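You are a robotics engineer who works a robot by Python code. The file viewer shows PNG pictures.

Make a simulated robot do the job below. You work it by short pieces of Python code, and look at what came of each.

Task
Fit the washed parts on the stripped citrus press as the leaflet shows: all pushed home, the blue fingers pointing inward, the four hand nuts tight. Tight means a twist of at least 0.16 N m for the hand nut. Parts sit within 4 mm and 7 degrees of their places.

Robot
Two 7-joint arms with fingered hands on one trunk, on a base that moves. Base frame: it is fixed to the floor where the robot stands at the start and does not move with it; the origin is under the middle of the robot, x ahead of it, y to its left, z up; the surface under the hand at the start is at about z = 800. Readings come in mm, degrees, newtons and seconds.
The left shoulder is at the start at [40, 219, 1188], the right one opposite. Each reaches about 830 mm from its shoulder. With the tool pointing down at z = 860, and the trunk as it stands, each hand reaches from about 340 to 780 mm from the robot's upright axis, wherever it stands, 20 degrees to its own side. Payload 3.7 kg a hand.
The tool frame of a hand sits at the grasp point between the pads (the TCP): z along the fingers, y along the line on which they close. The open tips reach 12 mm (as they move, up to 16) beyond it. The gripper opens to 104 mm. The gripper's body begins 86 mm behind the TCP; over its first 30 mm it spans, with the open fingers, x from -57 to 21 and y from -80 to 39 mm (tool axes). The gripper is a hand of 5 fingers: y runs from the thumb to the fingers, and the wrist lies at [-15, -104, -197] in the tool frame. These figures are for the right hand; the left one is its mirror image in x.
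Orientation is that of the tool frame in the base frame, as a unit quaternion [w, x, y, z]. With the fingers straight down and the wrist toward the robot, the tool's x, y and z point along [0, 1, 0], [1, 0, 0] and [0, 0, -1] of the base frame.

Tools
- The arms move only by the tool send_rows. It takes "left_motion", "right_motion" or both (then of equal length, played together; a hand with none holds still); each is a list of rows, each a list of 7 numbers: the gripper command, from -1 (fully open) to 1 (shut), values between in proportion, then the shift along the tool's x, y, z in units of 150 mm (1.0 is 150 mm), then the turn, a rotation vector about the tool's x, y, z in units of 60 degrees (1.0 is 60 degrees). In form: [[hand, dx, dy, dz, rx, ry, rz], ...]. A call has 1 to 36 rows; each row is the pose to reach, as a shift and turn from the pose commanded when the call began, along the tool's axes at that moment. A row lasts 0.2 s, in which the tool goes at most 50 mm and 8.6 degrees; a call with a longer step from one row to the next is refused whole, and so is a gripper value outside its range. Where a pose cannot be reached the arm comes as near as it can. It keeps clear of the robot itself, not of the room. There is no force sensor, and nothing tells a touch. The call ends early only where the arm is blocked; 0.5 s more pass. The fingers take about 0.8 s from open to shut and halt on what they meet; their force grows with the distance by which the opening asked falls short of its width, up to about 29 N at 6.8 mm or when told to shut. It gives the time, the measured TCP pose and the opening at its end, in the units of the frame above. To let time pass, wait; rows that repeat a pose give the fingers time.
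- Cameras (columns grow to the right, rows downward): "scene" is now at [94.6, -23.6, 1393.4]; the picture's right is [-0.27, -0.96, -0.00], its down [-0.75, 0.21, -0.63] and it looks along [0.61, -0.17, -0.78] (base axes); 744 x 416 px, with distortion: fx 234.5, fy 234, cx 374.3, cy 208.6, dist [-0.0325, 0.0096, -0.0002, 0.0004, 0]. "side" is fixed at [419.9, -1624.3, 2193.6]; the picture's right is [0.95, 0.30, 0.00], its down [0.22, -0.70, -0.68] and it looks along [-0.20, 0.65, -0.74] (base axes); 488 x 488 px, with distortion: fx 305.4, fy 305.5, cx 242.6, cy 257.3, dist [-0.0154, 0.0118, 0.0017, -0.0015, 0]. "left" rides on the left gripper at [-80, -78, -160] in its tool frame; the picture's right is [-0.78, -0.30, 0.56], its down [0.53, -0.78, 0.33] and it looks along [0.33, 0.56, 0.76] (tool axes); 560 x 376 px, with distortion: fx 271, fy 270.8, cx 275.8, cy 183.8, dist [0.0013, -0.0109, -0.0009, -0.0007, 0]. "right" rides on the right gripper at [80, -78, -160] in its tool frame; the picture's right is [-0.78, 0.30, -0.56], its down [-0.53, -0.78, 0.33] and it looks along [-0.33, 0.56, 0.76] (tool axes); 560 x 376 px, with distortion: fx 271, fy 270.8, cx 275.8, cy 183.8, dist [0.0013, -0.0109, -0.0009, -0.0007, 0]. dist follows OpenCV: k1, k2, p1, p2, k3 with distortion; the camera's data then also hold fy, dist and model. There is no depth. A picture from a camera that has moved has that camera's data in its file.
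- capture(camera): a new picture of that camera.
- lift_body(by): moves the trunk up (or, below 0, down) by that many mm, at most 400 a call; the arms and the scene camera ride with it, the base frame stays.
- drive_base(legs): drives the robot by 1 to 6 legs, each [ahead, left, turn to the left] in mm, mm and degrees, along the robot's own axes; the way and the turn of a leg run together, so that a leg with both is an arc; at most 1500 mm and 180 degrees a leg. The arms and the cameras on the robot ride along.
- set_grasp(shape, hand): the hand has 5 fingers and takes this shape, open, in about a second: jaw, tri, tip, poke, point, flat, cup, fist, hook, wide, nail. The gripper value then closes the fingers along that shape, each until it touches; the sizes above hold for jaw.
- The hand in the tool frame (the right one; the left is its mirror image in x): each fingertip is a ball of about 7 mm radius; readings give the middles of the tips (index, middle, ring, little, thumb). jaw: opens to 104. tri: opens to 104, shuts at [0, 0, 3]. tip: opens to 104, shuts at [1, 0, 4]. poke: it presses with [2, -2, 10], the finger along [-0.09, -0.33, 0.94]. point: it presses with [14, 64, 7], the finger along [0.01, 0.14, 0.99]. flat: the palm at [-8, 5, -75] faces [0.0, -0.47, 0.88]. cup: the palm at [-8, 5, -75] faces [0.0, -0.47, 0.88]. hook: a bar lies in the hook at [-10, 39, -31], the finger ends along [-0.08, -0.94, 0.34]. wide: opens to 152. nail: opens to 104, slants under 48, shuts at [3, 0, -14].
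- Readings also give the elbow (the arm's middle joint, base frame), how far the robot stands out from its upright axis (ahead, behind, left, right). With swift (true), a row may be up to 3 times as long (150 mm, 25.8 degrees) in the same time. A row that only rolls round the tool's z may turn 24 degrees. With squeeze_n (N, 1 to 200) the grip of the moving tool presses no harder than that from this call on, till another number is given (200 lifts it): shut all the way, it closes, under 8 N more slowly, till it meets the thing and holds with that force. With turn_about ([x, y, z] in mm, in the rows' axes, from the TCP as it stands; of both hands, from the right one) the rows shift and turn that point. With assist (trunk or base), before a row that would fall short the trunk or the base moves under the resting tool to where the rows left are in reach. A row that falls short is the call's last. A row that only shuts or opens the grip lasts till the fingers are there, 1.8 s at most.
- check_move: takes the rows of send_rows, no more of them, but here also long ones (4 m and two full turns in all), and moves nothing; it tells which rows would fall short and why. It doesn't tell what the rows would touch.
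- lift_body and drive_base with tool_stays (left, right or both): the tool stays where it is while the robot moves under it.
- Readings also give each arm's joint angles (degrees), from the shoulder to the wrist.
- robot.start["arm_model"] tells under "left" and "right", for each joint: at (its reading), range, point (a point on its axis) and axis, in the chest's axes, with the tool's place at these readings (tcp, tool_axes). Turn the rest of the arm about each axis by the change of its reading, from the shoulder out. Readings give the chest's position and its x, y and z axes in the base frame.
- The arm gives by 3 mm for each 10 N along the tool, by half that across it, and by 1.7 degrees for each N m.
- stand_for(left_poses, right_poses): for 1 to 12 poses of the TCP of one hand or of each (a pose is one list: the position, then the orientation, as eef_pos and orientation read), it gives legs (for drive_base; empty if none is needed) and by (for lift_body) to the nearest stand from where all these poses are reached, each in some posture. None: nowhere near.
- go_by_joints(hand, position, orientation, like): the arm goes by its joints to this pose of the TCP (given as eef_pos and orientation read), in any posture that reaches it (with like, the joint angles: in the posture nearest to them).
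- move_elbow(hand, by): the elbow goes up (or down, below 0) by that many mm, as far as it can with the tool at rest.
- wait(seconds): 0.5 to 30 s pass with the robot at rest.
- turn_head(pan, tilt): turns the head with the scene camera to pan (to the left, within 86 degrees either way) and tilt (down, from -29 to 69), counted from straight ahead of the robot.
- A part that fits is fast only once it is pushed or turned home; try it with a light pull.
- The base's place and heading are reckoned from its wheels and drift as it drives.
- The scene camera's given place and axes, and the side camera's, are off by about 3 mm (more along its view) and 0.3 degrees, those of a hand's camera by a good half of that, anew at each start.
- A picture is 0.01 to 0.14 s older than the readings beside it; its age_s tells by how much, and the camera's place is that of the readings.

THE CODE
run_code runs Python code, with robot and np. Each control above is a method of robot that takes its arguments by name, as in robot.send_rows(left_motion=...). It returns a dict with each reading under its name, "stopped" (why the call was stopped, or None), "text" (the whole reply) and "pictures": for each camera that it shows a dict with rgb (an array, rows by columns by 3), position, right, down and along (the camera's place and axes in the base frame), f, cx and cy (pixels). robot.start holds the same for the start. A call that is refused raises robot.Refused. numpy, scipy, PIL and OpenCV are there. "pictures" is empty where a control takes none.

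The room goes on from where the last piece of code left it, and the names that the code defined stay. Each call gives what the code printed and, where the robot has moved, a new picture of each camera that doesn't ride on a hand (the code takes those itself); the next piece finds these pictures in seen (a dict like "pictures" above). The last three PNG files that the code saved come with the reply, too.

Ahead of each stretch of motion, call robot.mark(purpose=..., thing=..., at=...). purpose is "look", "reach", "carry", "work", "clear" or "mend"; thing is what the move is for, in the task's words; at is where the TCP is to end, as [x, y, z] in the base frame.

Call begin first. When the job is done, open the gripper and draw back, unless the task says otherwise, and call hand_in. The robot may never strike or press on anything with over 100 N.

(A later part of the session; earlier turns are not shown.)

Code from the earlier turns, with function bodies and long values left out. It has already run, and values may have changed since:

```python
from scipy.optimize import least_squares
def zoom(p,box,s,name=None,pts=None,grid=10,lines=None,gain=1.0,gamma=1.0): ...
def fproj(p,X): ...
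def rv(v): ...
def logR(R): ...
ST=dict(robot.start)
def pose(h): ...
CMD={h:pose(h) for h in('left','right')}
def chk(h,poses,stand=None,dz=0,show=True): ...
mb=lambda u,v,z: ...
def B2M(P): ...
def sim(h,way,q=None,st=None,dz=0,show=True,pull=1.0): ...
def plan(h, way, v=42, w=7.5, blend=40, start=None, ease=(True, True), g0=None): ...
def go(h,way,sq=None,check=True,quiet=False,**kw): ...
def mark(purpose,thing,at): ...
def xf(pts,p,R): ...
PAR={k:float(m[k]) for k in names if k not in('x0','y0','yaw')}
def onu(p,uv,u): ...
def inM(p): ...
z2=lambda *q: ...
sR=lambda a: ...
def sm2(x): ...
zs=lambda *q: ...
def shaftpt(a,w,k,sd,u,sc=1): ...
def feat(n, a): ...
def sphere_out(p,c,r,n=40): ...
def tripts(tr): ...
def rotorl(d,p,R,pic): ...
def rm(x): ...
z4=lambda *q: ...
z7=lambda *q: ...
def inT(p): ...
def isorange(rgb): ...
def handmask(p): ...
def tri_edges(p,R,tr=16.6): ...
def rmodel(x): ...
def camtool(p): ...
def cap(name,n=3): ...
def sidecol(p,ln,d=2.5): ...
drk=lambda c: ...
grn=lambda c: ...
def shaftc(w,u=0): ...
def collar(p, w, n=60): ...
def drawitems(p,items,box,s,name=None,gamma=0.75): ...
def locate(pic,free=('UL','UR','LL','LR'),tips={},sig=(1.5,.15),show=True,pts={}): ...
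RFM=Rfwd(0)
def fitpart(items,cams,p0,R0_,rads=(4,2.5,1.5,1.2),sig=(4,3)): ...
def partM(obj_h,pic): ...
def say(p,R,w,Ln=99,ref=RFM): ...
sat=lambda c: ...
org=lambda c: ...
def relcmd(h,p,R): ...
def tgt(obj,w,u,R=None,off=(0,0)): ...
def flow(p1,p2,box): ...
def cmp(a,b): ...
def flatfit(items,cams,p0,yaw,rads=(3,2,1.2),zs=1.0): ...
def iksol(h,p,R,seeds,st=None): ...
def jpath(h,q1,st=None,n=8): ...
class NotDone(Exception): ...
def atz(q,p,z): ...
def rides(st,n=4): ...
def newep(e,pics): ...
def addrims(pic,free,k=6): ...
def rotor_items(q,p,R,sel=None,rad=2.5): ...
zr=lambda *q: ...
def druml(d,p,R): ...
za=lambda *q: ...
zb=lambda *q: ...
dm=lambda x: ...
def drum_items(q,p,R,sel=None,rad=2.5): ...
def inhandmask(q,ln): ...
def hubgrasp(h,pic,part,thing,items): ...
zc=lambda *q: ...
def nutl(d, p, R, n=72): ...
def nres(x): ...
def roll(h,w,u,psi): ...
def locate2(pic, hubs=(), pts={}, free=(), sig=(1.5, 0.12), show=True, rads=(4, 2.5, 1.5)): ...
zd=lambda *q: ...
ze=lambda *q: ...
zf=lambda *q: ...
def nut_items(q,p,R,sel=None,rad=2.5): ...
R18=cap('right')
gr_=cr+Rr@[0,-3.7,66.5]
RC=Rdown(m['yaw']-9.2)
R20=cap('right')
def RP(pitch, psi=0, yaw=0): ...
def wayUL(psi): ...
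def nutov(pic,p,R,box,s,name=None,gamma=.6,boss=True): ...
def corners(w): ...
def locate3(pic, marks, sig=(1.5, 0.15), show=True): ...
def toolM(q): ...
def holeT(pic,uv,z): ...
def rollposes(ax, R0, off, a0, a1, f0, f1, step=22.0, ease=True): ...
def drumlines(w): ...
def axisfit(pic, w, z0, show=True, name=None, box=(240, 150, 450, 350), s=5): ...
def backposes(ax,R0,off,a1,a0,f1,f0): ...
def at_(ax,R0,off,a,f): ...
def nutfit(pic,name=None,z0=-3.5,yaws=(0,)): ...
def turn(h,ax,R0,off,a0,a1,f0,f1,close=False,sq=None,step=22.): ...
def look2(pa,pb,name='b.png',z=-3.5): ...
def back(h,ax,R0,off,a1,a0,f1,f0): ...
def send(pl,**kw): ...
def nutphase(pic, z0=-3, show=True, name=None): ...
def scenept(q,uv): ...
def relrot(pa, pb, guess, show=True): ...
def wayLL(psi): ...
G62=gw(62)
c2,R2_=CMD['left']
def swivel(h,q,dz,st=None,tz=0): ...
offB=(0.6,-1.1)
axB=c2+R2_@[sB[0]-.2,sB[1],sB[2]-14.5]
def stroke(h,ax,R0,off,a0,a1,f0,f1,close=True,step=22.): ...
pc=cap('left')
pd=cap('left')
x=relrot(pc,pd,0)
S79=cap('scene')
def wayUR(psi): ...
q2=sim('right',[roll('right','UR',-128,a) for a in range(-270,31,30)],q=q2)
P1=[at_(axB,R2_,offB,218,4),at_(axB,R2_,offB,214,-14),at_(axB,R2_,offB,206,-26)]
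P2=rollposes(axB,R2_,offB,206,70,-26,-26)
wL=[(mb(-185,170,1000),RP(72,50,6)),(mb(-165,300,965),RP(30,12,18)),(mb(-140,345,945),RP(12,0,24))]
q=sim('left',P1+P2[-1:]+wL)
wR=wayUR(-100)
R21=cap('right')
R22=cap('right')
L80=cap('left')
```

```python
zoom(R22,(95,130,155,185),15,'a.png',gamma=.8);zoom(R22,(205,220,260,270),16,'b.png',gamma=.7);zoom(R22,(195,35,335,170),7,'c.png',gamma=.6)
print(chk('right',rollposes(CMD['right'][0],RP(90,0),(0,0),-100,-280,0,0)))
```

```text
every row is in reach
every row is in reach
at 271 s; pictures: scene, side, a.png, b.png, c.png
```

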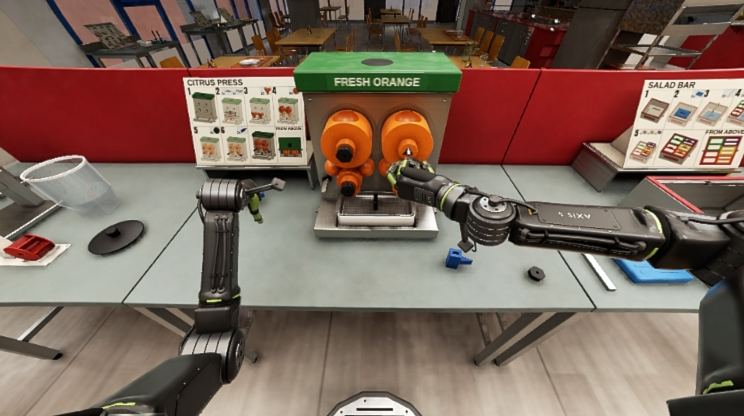

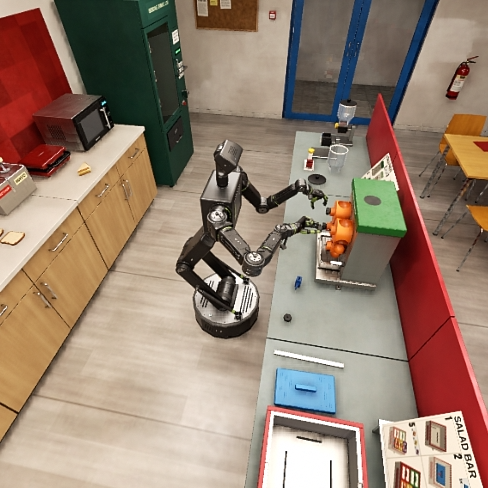

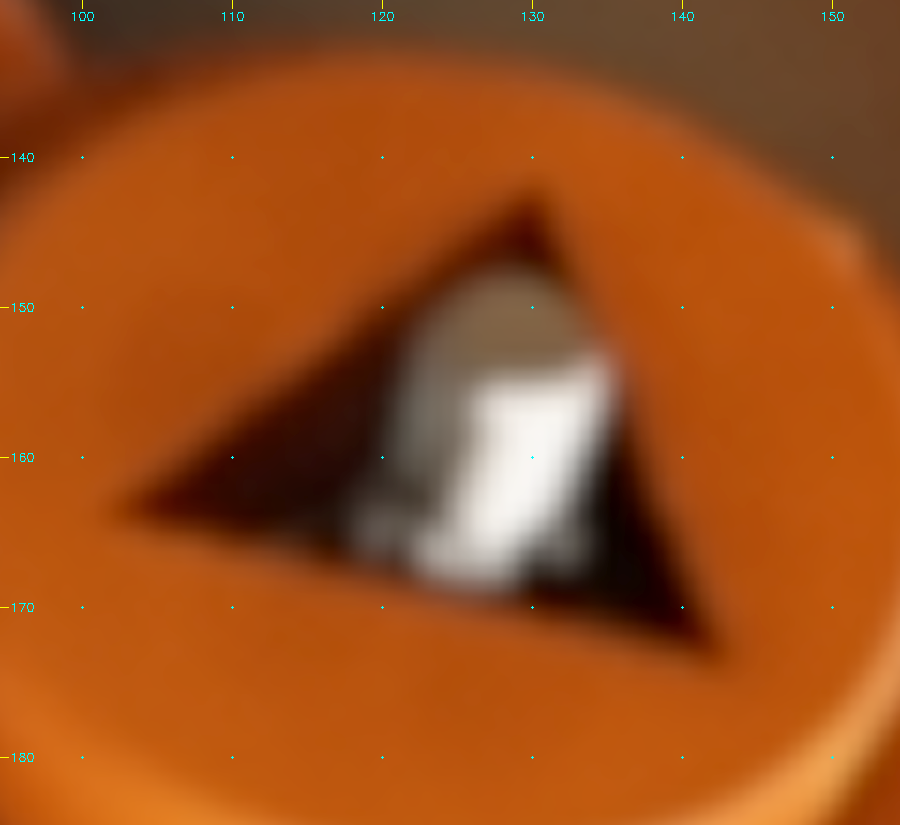

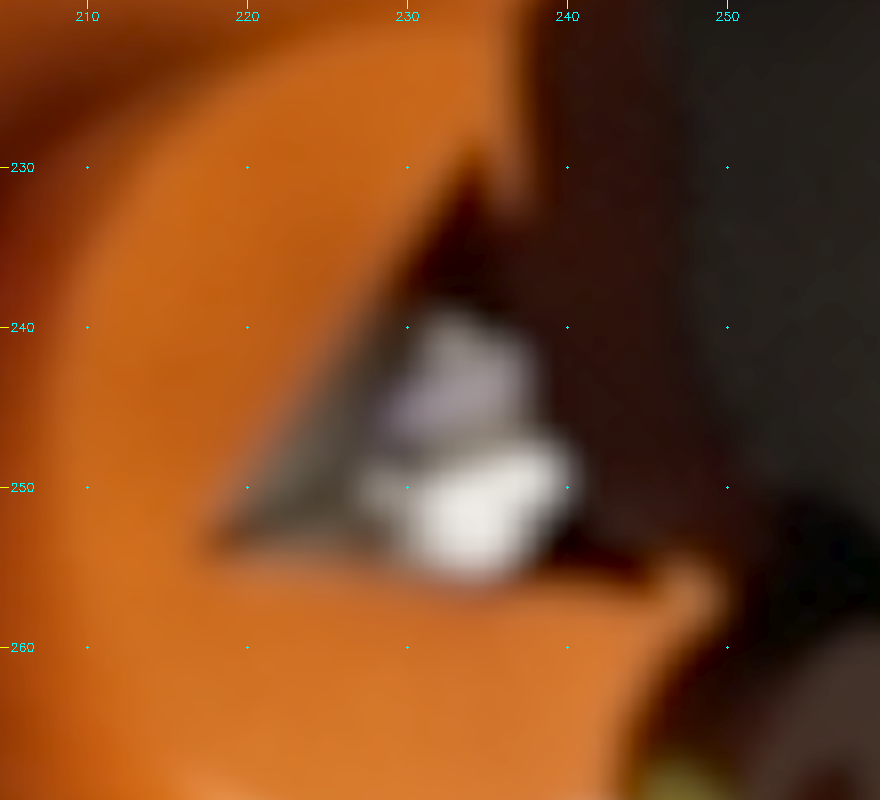

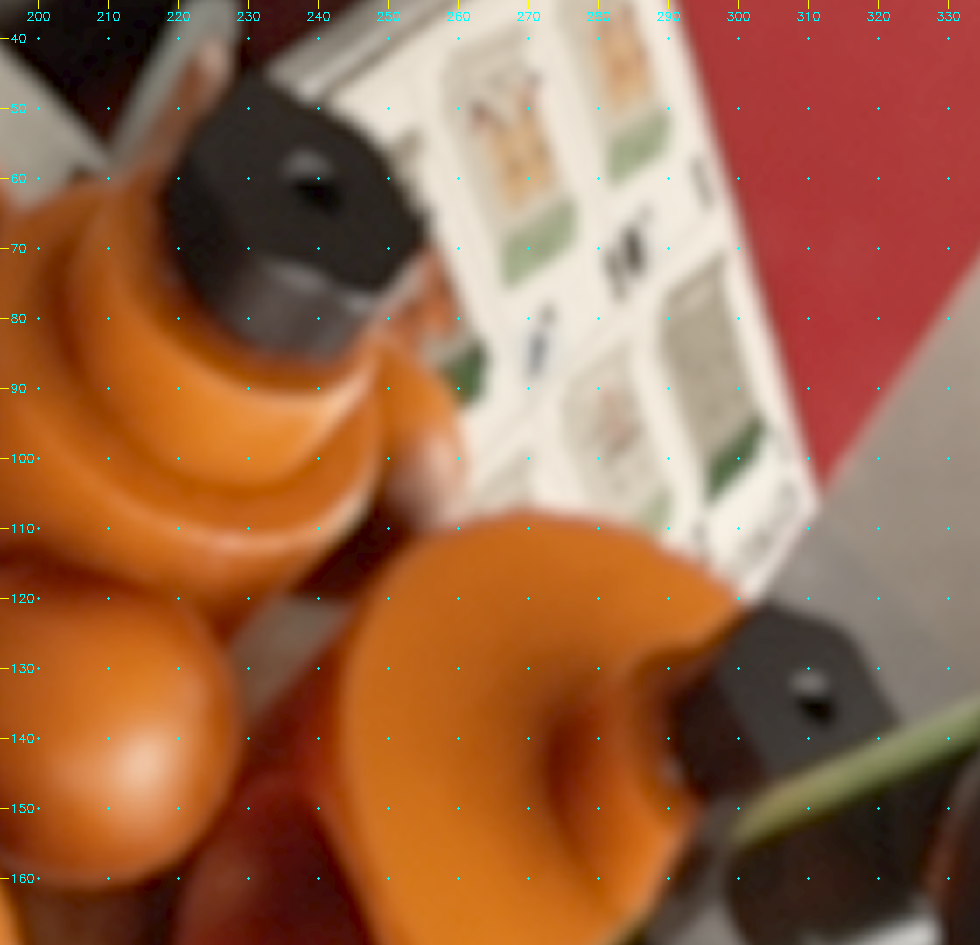

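```python
r22=locate3(R22,[('URc',(216.3,254.3)),('URc',(234.6,227)),('LRc',(130.4,141.6)),('LRc',(101.3,163.6)),('LRc',(143.3,174.2)),('LRtip',(128.6,151.3),.5)],sig=(2.5,.15))
tp,tR=toolM(r22);print('tool M',tp.round(1),np.degrees(logR((RFM@rv([0,0,-100])).T@tR)).round(2),'cmd',B2M(CMD['right'][0]).round(1),'read',B2M(pose('right')[0]).round(1))
sC=tR.T@(shaftc('UR',-119.6)-tp);print('stud tip in tool',sC.round(1))
for z in(-5,-3.5,-2,0): print(holeT(R22,(271.4,229.9),z))
print('nut faces u:',[onu(r22,uv,-127).round(1) for uv in((239,60.3),(310.5,134.3))] if True else '')
for uv,w in(((239,60.3),'LL'),((310.5,134.3),'UL')):
    us=np.arange(-140,-110,.25);e=[np.linalg.norm(fproj(r22,shaftc(w,u))[0]-uv) for u in us];print(w,us[np.argmin(e)],min(e))
```

```text
right corr [-1.52, 0.93, -2.51, -0.03, -0.02, 0.03] res px [[0.2, 0.0], [-0.3, 1.1], [0.1, -0.1], [0.4, 0.2], [-0.2, -0.5], [-0.2, -0.1]]
tool M [-169.5  -78.1 1108.4] [ 0.3  0.  -0. ] cmd [-168.   -78.  1111.2] read [-168.3  -76.8 1110.1]
stud tip in tool [-2.7 -0.2 49.9]
[ 2.  -2.4 -5. ]
[ 1.3 -1.7 -3.5]
[ 0.5 -0.9 -2. ]
[-0.5  0.1  0. ]
nut faces u: [array([-127. ,  970.8,  879.1]), array([-127. ,  970. , 1268.4])]
LL -126.5 0.8725950569197254
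UL -126.0 0.9747388307311915
at 271 s; pictures: none, as the robot has not moved
```

```python
cC,RCm=CMD['right'];RR0=RP(90,0);offC=(0.3,-0.9)
axC=cC+RCm@[sC[0]-.2,sC[1],sC[2]-14.5];print(B2M(axC))
P=[at_(axC,RR0,offC,-107,-35)]+rollposes(axC,RR0,offC,-107,-262,-35,-35)
send({'right':(P,[1.]*len(P))})
R23=cap('right');print(ST['right_fingertips'],ST.get("right joints allow a turn about the tool's z of"))
zoom(R23,(0,0,560,376),2,'a.png',grid=0,gamma=.8);zoom(R23,(205,215,295,275),11,'b.png',gamma=.7,pts=None)
q=inM(R23);print(fproj(q,[shaftc('LR',-119.6),shaftc('LL',-126.3),shaftc('UL',-126.3)]),fproj(q,feat('topR',PAR)),fproj(q,feat('scrR',PAR)))
```

```text
[-132.6  -77.7 1114.1]
right t=274.0 p [ 447.7 -357.8 1110.6] dev(tool) [-3.   0.2  0.4] [-0.2  0.2 -0.1] w 31.0 q [ 115.   -3. -132.  104.   51. -111. -121.] elb [ 235. -488. 1314.] chest z 1192.6
[[9.0, 23.3, 3.1], [-8.1, 22.6, 3.9], [-24.8, -4.1, -66.1], [-37.6, -6.9, -69.8], [-0.3, -26.3, 2.7]] [240.0, -30.0]
[[336.3 276.8]
 [325.7 497.3]
 [172.6 507. ]] [[152.6 159.1]] [[342.8 246.6]]
at 274 s; pictures: scene, side, a.png, b.png
```

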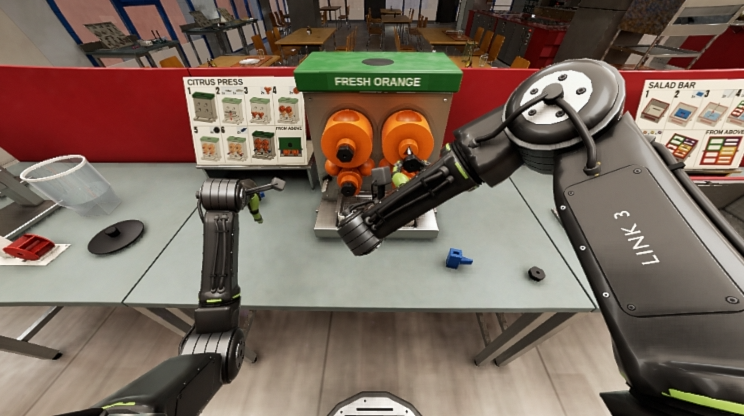

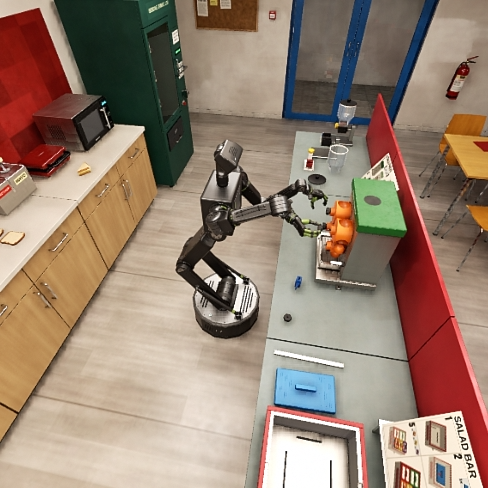

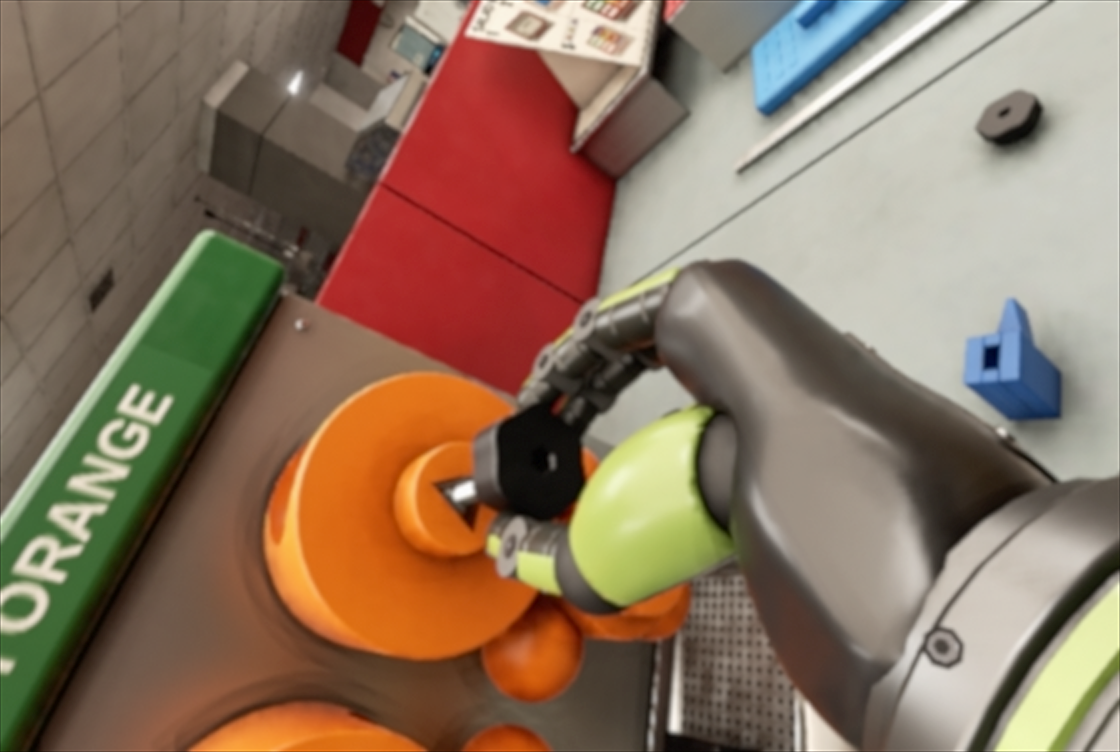

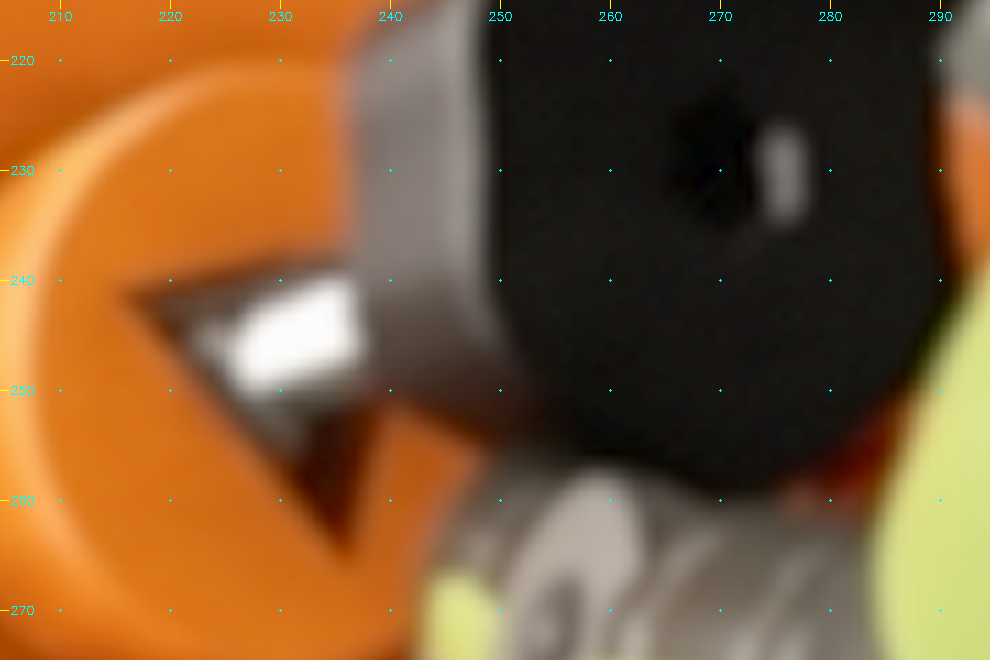

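```python
r23=locate3(R23,[('URc',(215.2,241.0)),('URc',(236.6,266.0)),('topR',(150.3,162.3),.8)],sig=(2.5,.15))
tp,tR=toolM(r23);print('tool M',tp.round(1),np.degrees(logR((RFM@rv([0,0,-262])).T@tR)).round(2),'cmd',B2M(CMD['right'][0]).round(1),'read',B2M(pose('right')[0]).round(1))
sC2=tR.T@(shaftc('UR',-119.6)-tp);print('stud tip in tool',sC2.round(1))
axisfit(R22,'UR',65,name='a.png',box=(100,150,310,350));axisfit(R23,'UR',65,name='b.png',box=(100,150,310,350))
t=inT(R23)
for zz in(63,65.5,68):
    o=least_squares(lambda x:(fproj(t,xf(corners('UR')[[0,1,2]]@np.zeros((3,3))+np.array(tripts(16.6))@rv([0,0,-262]),np.array([x[0],x[1],zz]),np.eye(3)))[:,None]-np.array([(215.2,241.0),(236.6,266.0)])[None]).reshape(3,2,2)[np.argmin(np.linalg.norm(fproj(t,np.array(tripts(16.6))@rv([0,0,-262])+[0,0,65])[:,None]-np.array([(215.2,241.0),(236.6,266.0)])[None],axis=2),axis=0),[0,1]].ravel(),[0,0]);print(zz,o.x.round(1),o.fun.round(1))
```

```text
right corr [-1.29, -3.73, 1.91, 0.02, 0.05, 0.06] res px [[-0.1, -0.4], [-0.3, 0.2], [2.4, -0.0]]
tool M [-167.4  -79.6 1112.3] [-0.1  0.3 -0.1] cmd [-167.6  -78.5 1113.6] read [-167.1  -78.3 1110.6]
stud tip in tool [-1.6 -1.5 47.8]
n 47 median |res| 0.21 inl 0.96
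axis in tool [-3.1  0.2 66.4  0.1  0.3] [18, 16, 15]
n 52 median |res| 0.13 inl 0.96
axis in tool [-2.  -0.5 66.5  0.1 -0.2] [22, 16, 9]
63 [-1.7 -1.6] [ 0.1 -0.3 -0.1  0.3]
65.5 [-2.6 -0.8] [ 0.2 -0.2 -0.2  0.2]
68 [-3.4 -0. ] [ 0.3 -0.  -0.3  0. ]
at 274 s; pictures: a.png, b.png
```

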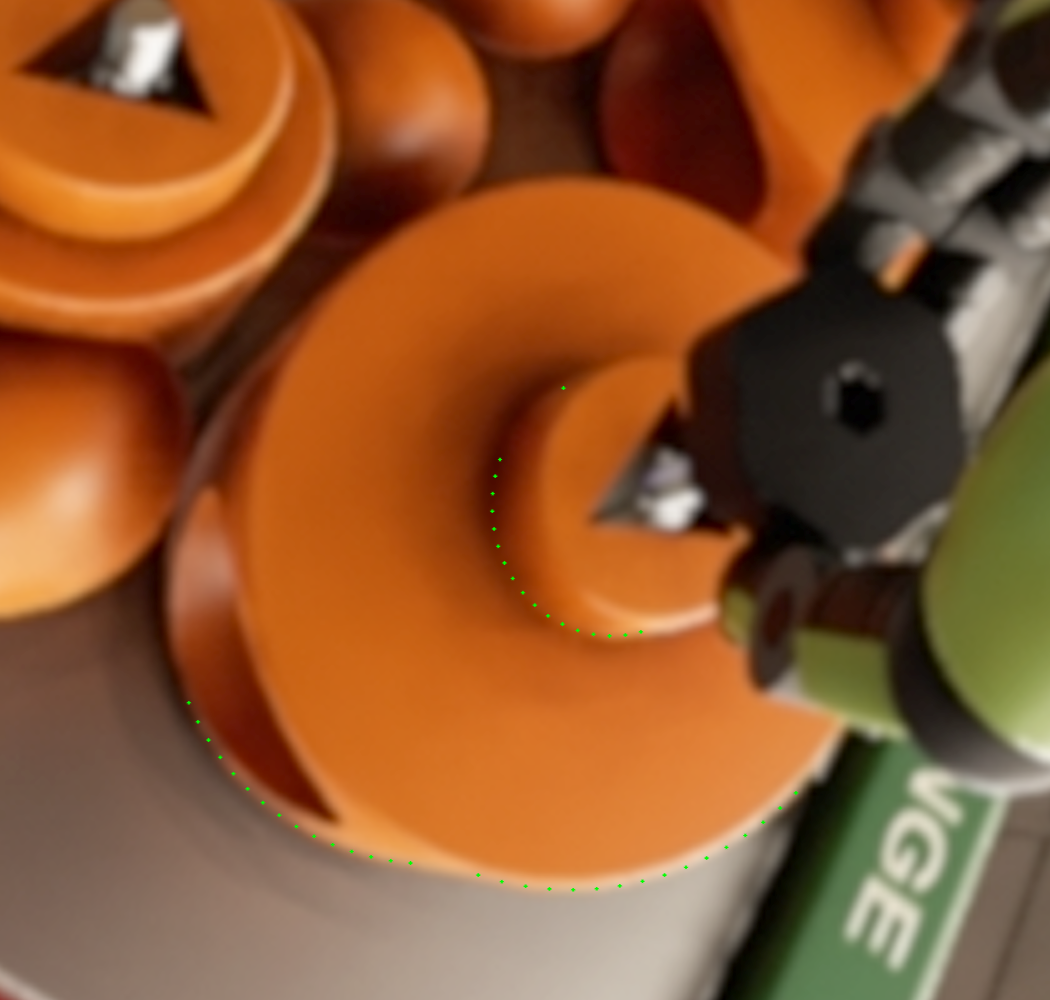

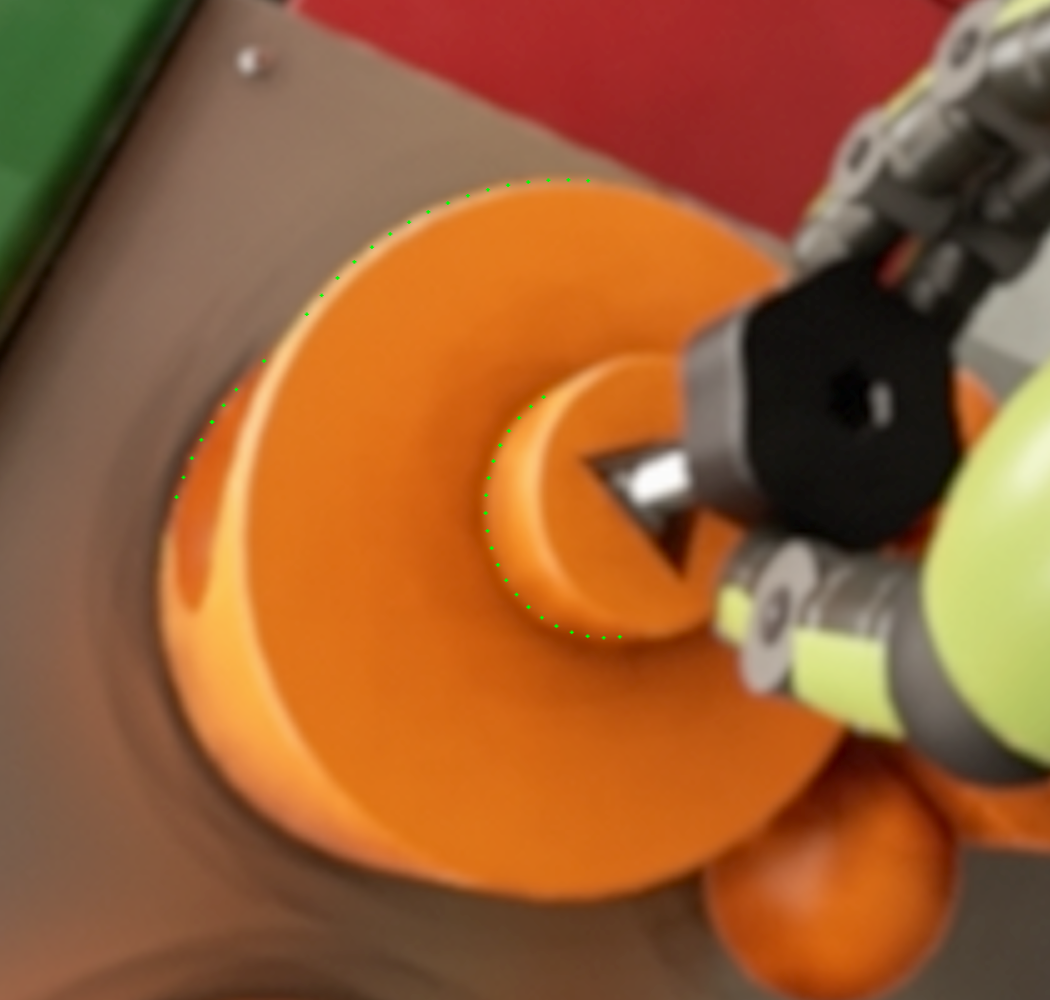

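```python
c_,R_c=CMD['right'];axC=axC+R_c@[-1.0,-0.6,0];print(B2M(axC))
go('right',[at_(axC,RR0,offC,-262,-12),at_(axC,RR0,offC,-262,10)+(dict(v=6),)],v=14,blend=4)
R24=cap('right');print(ST['right_fingertips'],ST.get("right joints allow a turn about the tool's z of"))
look2(R23,R24,'a.png');axisfit(R24,'UR',26,name='b.png',box=(100,150,310,350));print(flow(R23,R24,(258,217,286,243)))
```

```text
[-132.6  -77.  1113.2]
right t=275.8 p [ 488.4 -351.3 1109.3] dev(tool) [-3.6 -0.8 -3.4] [-0.1  0.5 -0.1] w 31.6 q [ 111.   -2. -131.   95.   45. -107. -128.] elb [ 248. -496. 1293.] chest z 1192.4
[[9.0, 23.3, 3.1], [-9.3, 21.0, 3.3], [-24.8, -4.1, -66.1], [-37.6, -6.9, -69.8], [-0.3, -26.3, 2.7]] [240.0, -40.0]
n 51 median |res| 0.10 inl 0.98
axis in tool [-0.3 -0.1 25.5  0.  -0.1] [21, 15, 10]
[0.9 0.2]
at 276 s; pictures: scene, side, a.png, b.png
```

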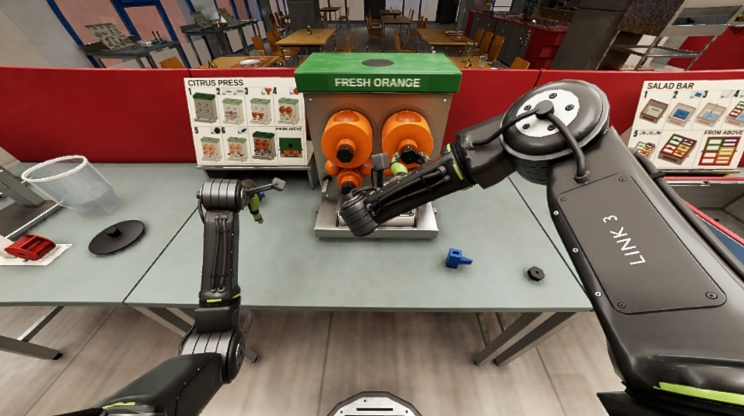

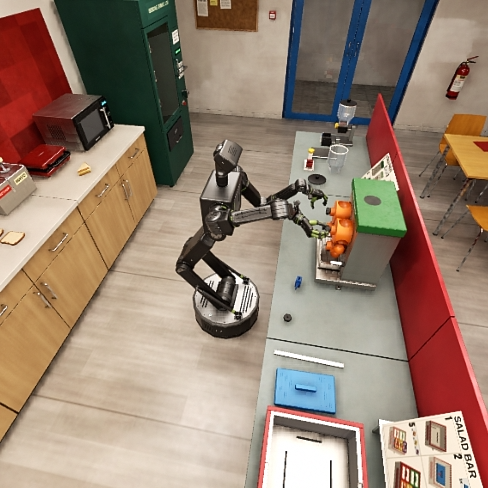

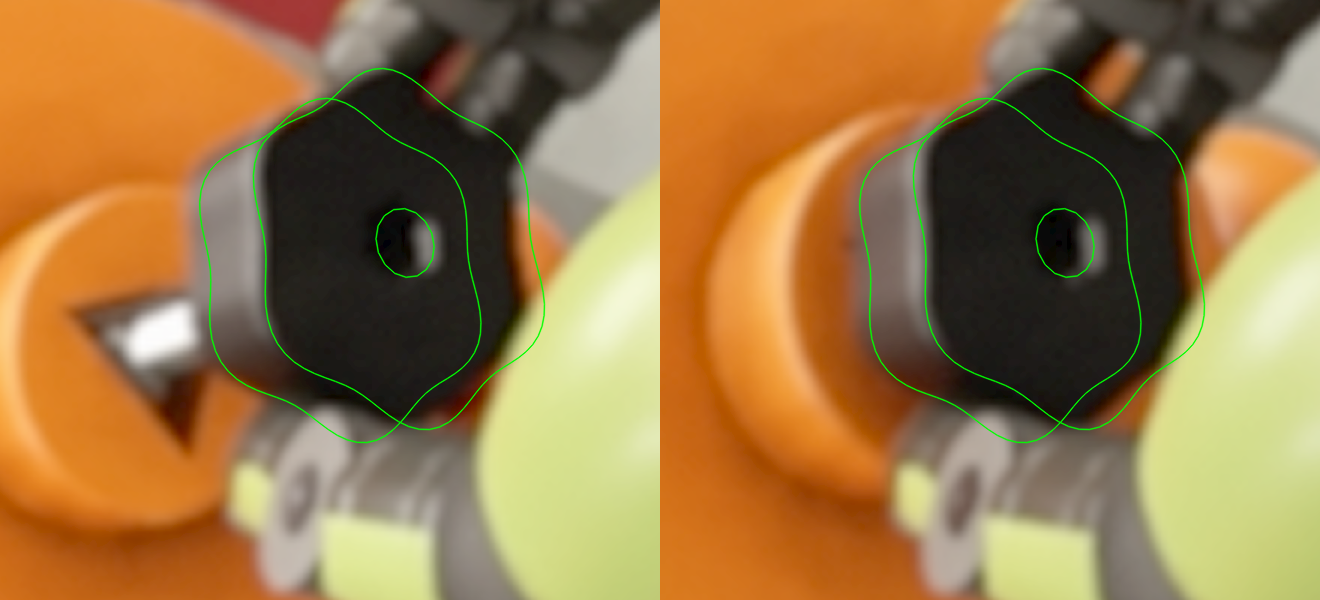

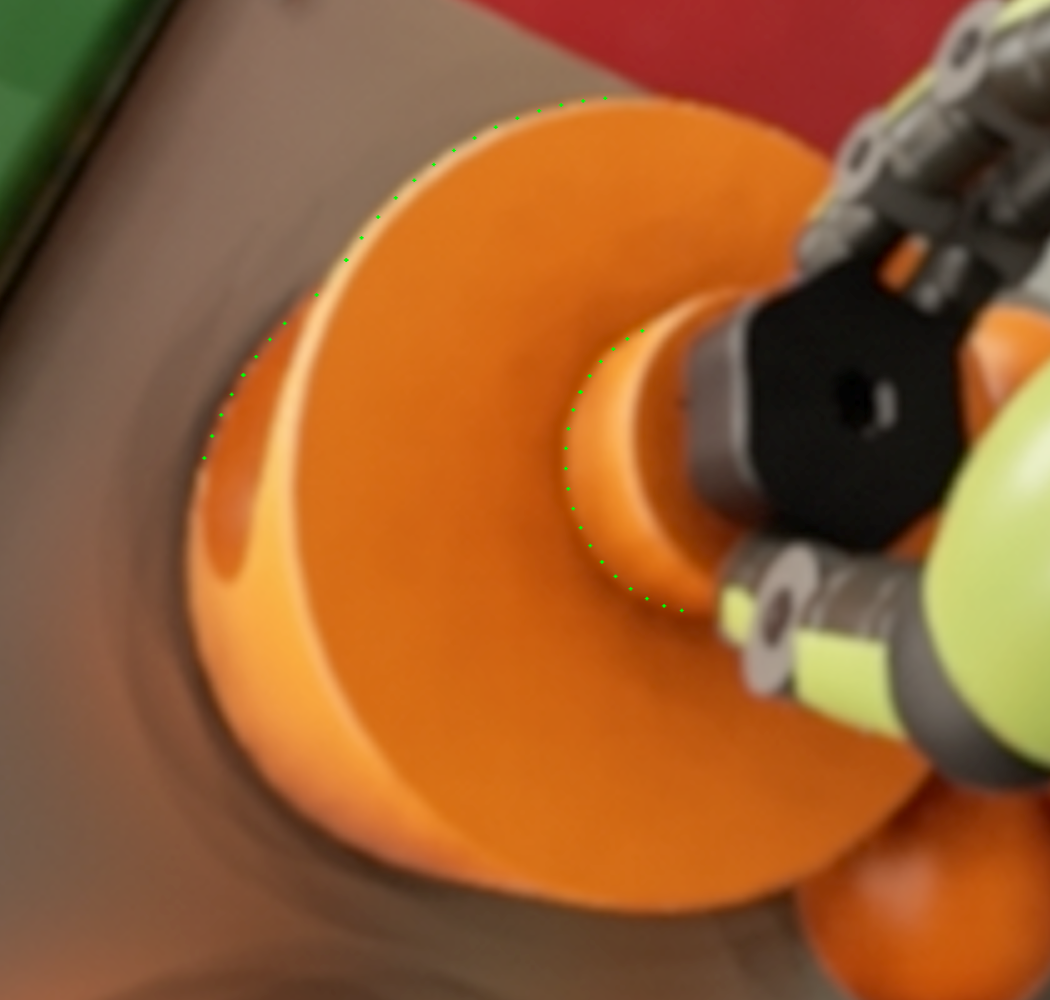

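```python
mark('work','hand nut (upper right): screw on',CMD['right'][0])
P=rollposes(axC,RR0,offC,-262,-28,10,10)
send({'right':(P,[1.]*len(P))});cntC=234
R25=cap('right');print(ST['right_fingertips'],ST.get("right joints allow a turn about the tool's z of"));nutphase(R25,z0=-1.5)
send({'right':([at_(axC,RR0,offC,-28,f) for f in(7,4)],[1.,1.])})
R26=cap('right');relrot(R25,R26,0);print(flow(R25,R26,(258,217,286,243)))
look2(R25,R26);axisfit(R26,'UR',25)
```

```text
right t=278.8 p [ 489.1 -351.9 1112.4] dev(tool) [ 0.4 -1.7 -2.8] [-0.3  0.2 -0.3] w 29.5 q [ 17.   2. -16. 105. -16.   1. -10.] elb [  67. -547.  895.] chest z 1192.1
[[9.7, 20.8, 3.9], [-8.9, 21.0, 2.9], [-24.8, -4.1, -66.1], [-37.6, -6.9, -69.8], [-1.3, -26.1, 3.8]] [10.0, -270.0]
nut x,y,phase [-0.6 -0.7 -0.4] score 35
right t=279.4 p [ 488.3 -353.8 1113.3] dev(tool) [-1.6 -1.7  2.2] [-0.1 -0.  -0.1] w 29.4 q [ 17.   2. -16. 106. -16.   1. -10.] elb [  61. -551.  892.] chest z 1192.3
moved [-0.2 -0.6 -1. ] turned [0.04, 0.05, 0.12] n 136 res 0.09
[-0.5 -0.5]
n 51 median |res| 0.20 inl 0.88
axis in tool [-0.8  0.5 25.5  0.1  0. ] [12, 37, 7]
at 279 s; pictures: scene, side, b.png
```

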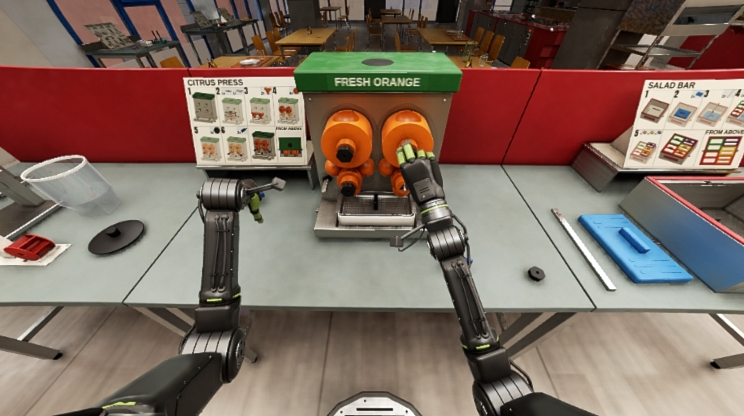

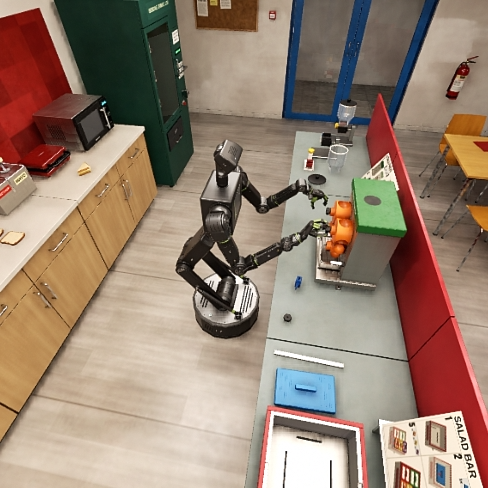

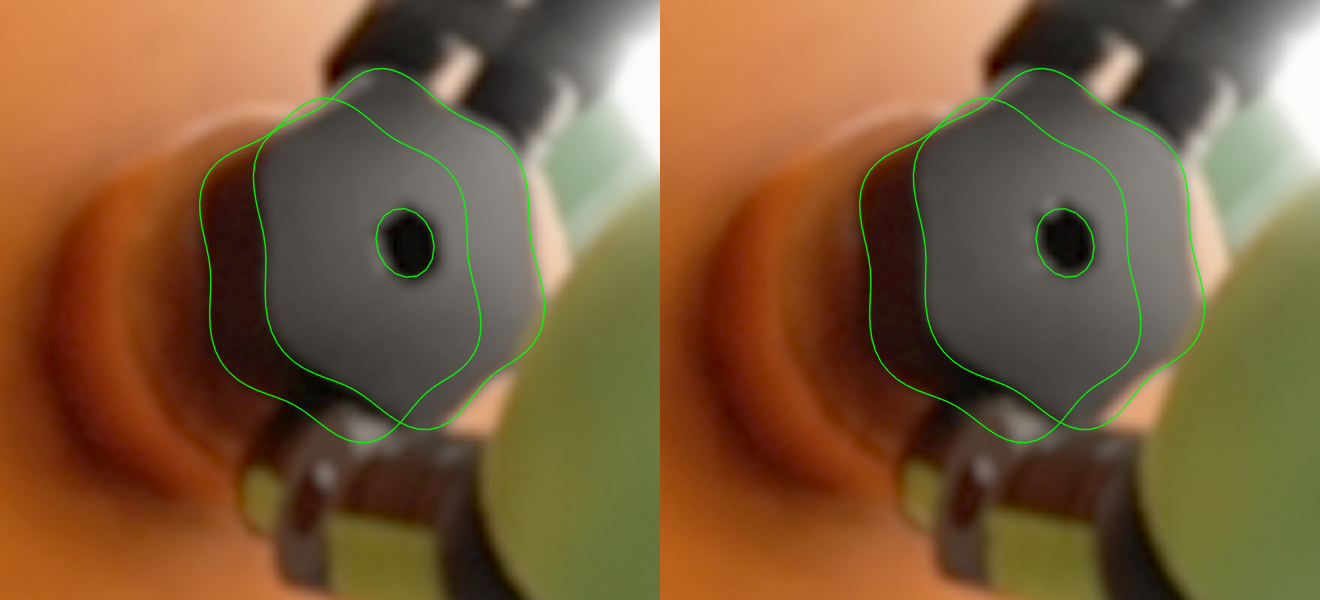

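```python
fC=7.0;pics=[]
for k in range(3):
    back('right',axC,RR0,offC,-28,-268,fC,fC)
    pa=cap('right',1);xa=nutphase(pa,z0=-1.5);print('  q',np.round(ST['right_joint angles']),ST.get("right joints allow a turn about the tool's z of"))
    assert abs(xa[0])<3.2 and abs(xa[1]+.5)<3.2 and abs(xa[2])<10
    stroke('right',axC,RR0,offC,-268,-28,fC,fC+.85);fC+=.85;cntC+=240
    pb=cap('right',1);x=nutphase(pb,z0=-1.5);print('  count',cntC,[ST['right_fingertips'][i] for i in(0,1,4)]);pics+=[pa,pb]
    look2(pa,pb,'abc'[k]+'.png')
    assert abs(x[2]-xa[2])<7
```

```text
nut x,y,phase [ 0.  -1.3  3.3] score 69
  q [ 108.    0. -128.   95.   38. -112. -136.] [250.0, -30.0]
right t=286.2 p [ 489.6 -352.1 1111.9] dev(tool) [ 0.4 -2.3 -0.1] [-0.1 -0.1 -0.3] w 33.3 q [ 17.   2. -16. 106.  -5.   1. -21.] elb [  64. -548.  892.] chest z 1189.7
nut x,y,phase [-0.7  0.2 -2.7] score 35
  count 474 [[9.2, 22.9, 3.7], [-9.1, 22.8, 2.8], [0.4, -25.5, 2.6]]
nut x,y,phase [-0.3 -0.9  3.5] score 67
  q [ 107.    1. -128.   95.   38. -112. -137.] [250.0, -30.0]
right t=294.5 p [ 490.1 -351.1 1111. ] dev(tool) [ 1.7 -2.6 -0.4] [-0.1 -0.3 -0.2] w 32.4 q [ 17.   2. -16. 105.  -4.   1. -22.] elb [  63. -546.  895.] chest z 1190.6
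nut x,y,phase [-1.4 -0.3 -1.9] score 27
  count 714 [[8.9, 23.3, 4.6], [-8.9, 22.8, 4.0], [-0.9, -24.7, 3.7]]
nut x,y,phase [ 0.7 -0.1  2.8] score 68
  q [ 108.   -0. -129.   94.   39. -112. -136.] [250.0, -30.0]
right t=302.9 p [ 490.8 -353.3 1112.6] dev(tool) [-1.1 -2.3 -0.8] [-0.1 -0.3 -0.4] w 34.0 q [ 17.   2. -16. 105.  -7.   1. -19.] elb [  63. -546.  896.] chest z 1192.0
nut x,y,phase [-0.1  0.  -0.9] score 37
  count 954 [[8.1, 23.4, 3.9], [-9.3, 22.5, 3.2], [-0.3, -25.1, 2.8]]
at 303 s; pictures: scene, side, a.png, b.png, c.png
```

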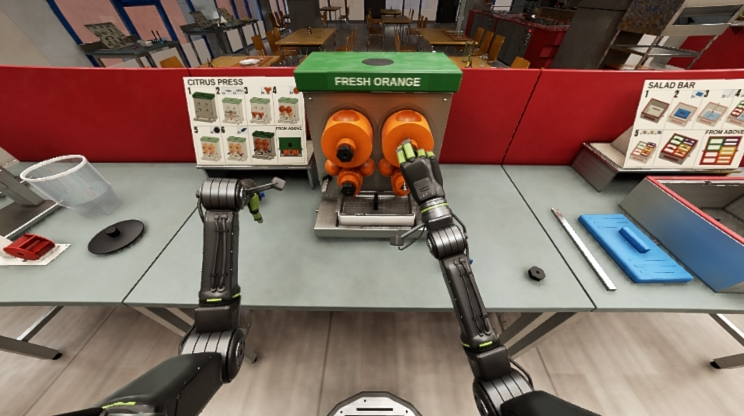

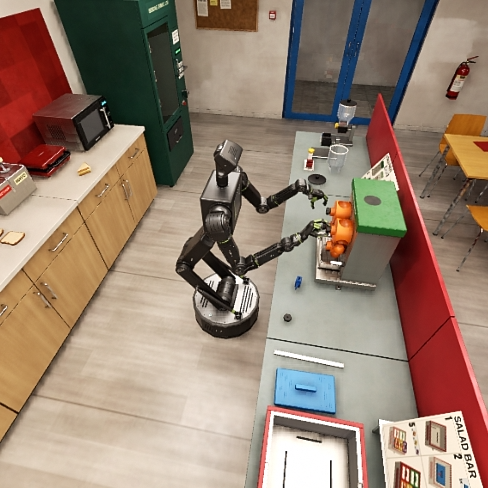

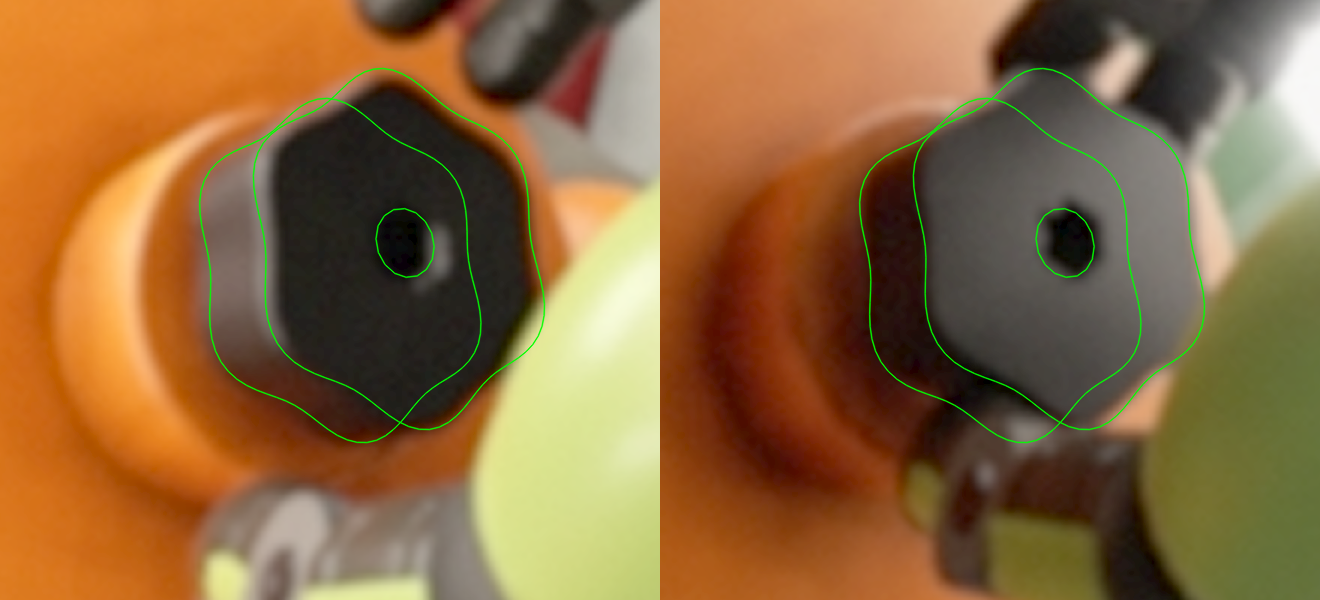

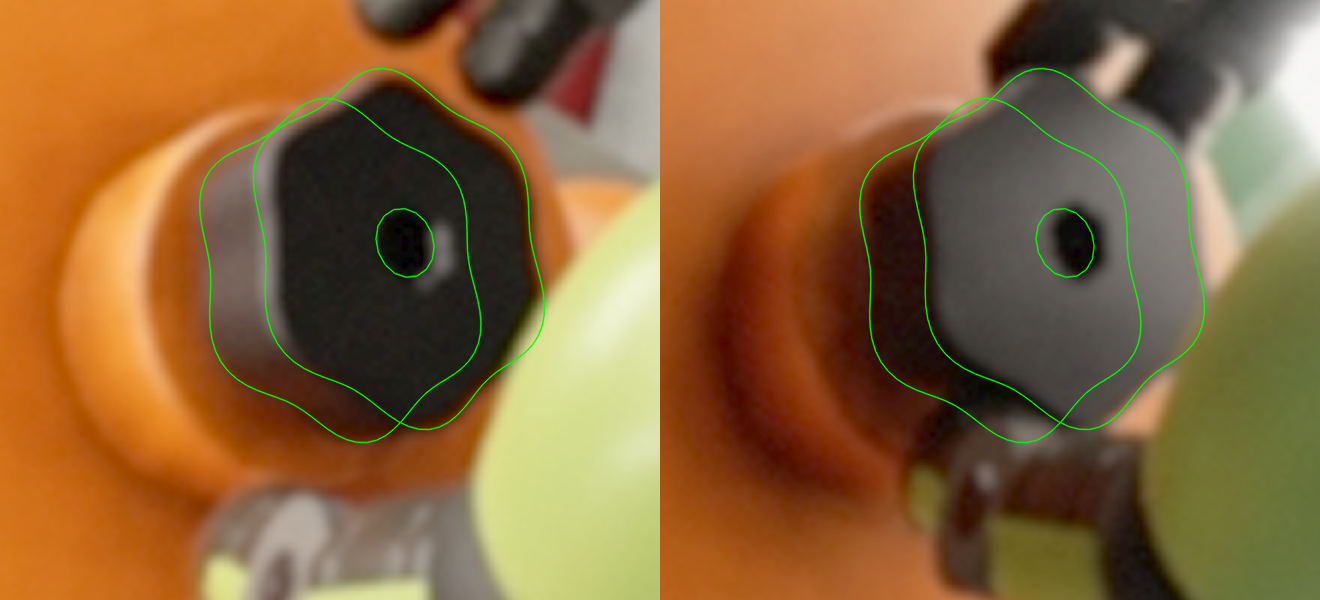

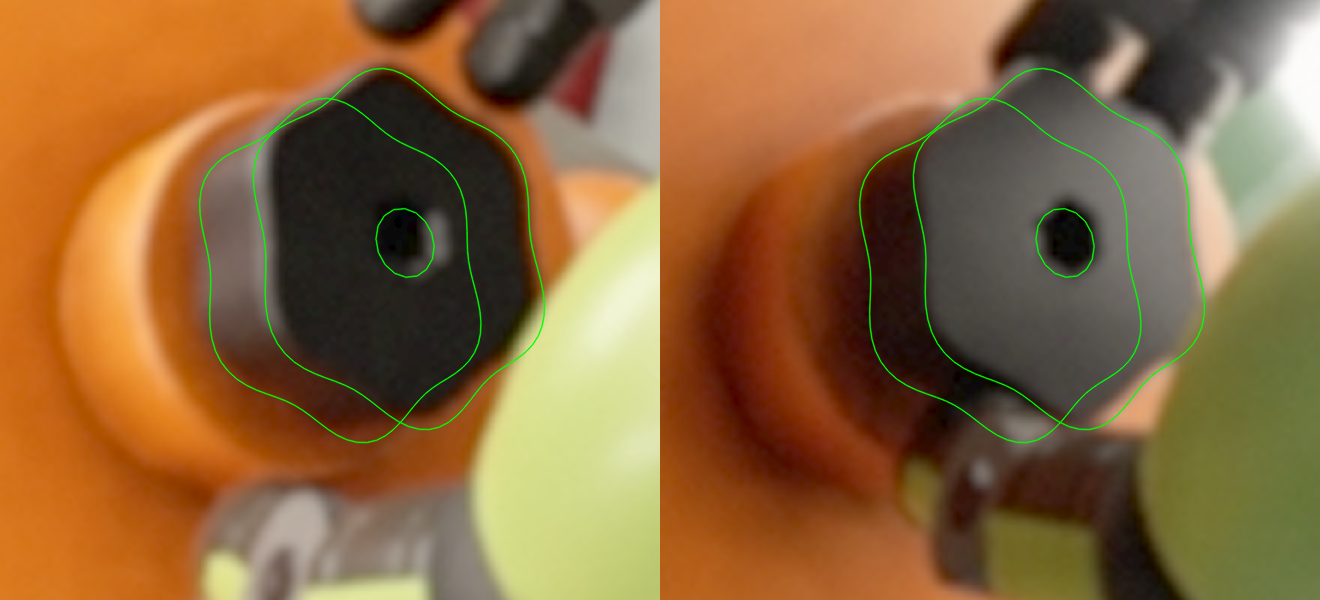

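```python
back('right',axC,RR0,offC,-28,-268,fC,fC)
pa=cap('right',1);xa=nutphase(pa,z0=-1.5)
stroke('right',axC,RR0,offC,-268,-100,fC,fC+.6);fC+=.6;cntC+=168;aC_=-100
pb=cap('right');x=nutphase(pb,z0=-1.5);print('  count',cntC,[ST['right_fingertips'][i] for i in(0,1,4)]);look2(pa,pb,'a.png')
assert abs(x[2]-xa[2])<8
stroke('right',axC,RR0,offC,aC_,aC_+28,fC,fC,close=False,step=10);aC_+=28;cntC+=28
pc=cap('right');x=nutphase(pc,z0=-1.5);print('  count',cntC,[ST['right_fingertips'][i] for i in(0,1,4)]);look2(pb,pc,'b.png')
```

```text
nut x,y,phase [-0.4 -1.   2.4] score 67
right t=310.1 p [ 491.9 -351.5 1113.8] dev(tool) [-0.3 -1.2 -0.1] [ 0.2 -0.2 -0.3] w 35.9 q [ 60.  43. -62. 114.  18. -34. -46.] elb [ 188. -734. 1079.] chest z 1193.8
nut x,y,phase [-0.8  0.3  2.9] score 41
  count 1122 [[9.3, 23.6, 4.4], [-9.2, 24.1, 3.4], [0.4, -25.2, 3.2]]
right t=311.3 p [ 492.2 -352.  1113.4] dev(tool) [-0.2 -1.5  0.2] [-0.   0.2 -0.1] w 35.9 q [ 38.  34. -41. 112.   3. -20. -30.] elb [ 152. -701.  988.] chest z 1193.5
nut x,y,phase [-0.8  0.6  2.6] score 46
  count 1150 [[9.3, 23.6, 4.4], [-9.2, 24.1, 3.4], [0.1, -24.8, 1.4]]
at 311 s; pictures: scene, side, a.png, b.png
```

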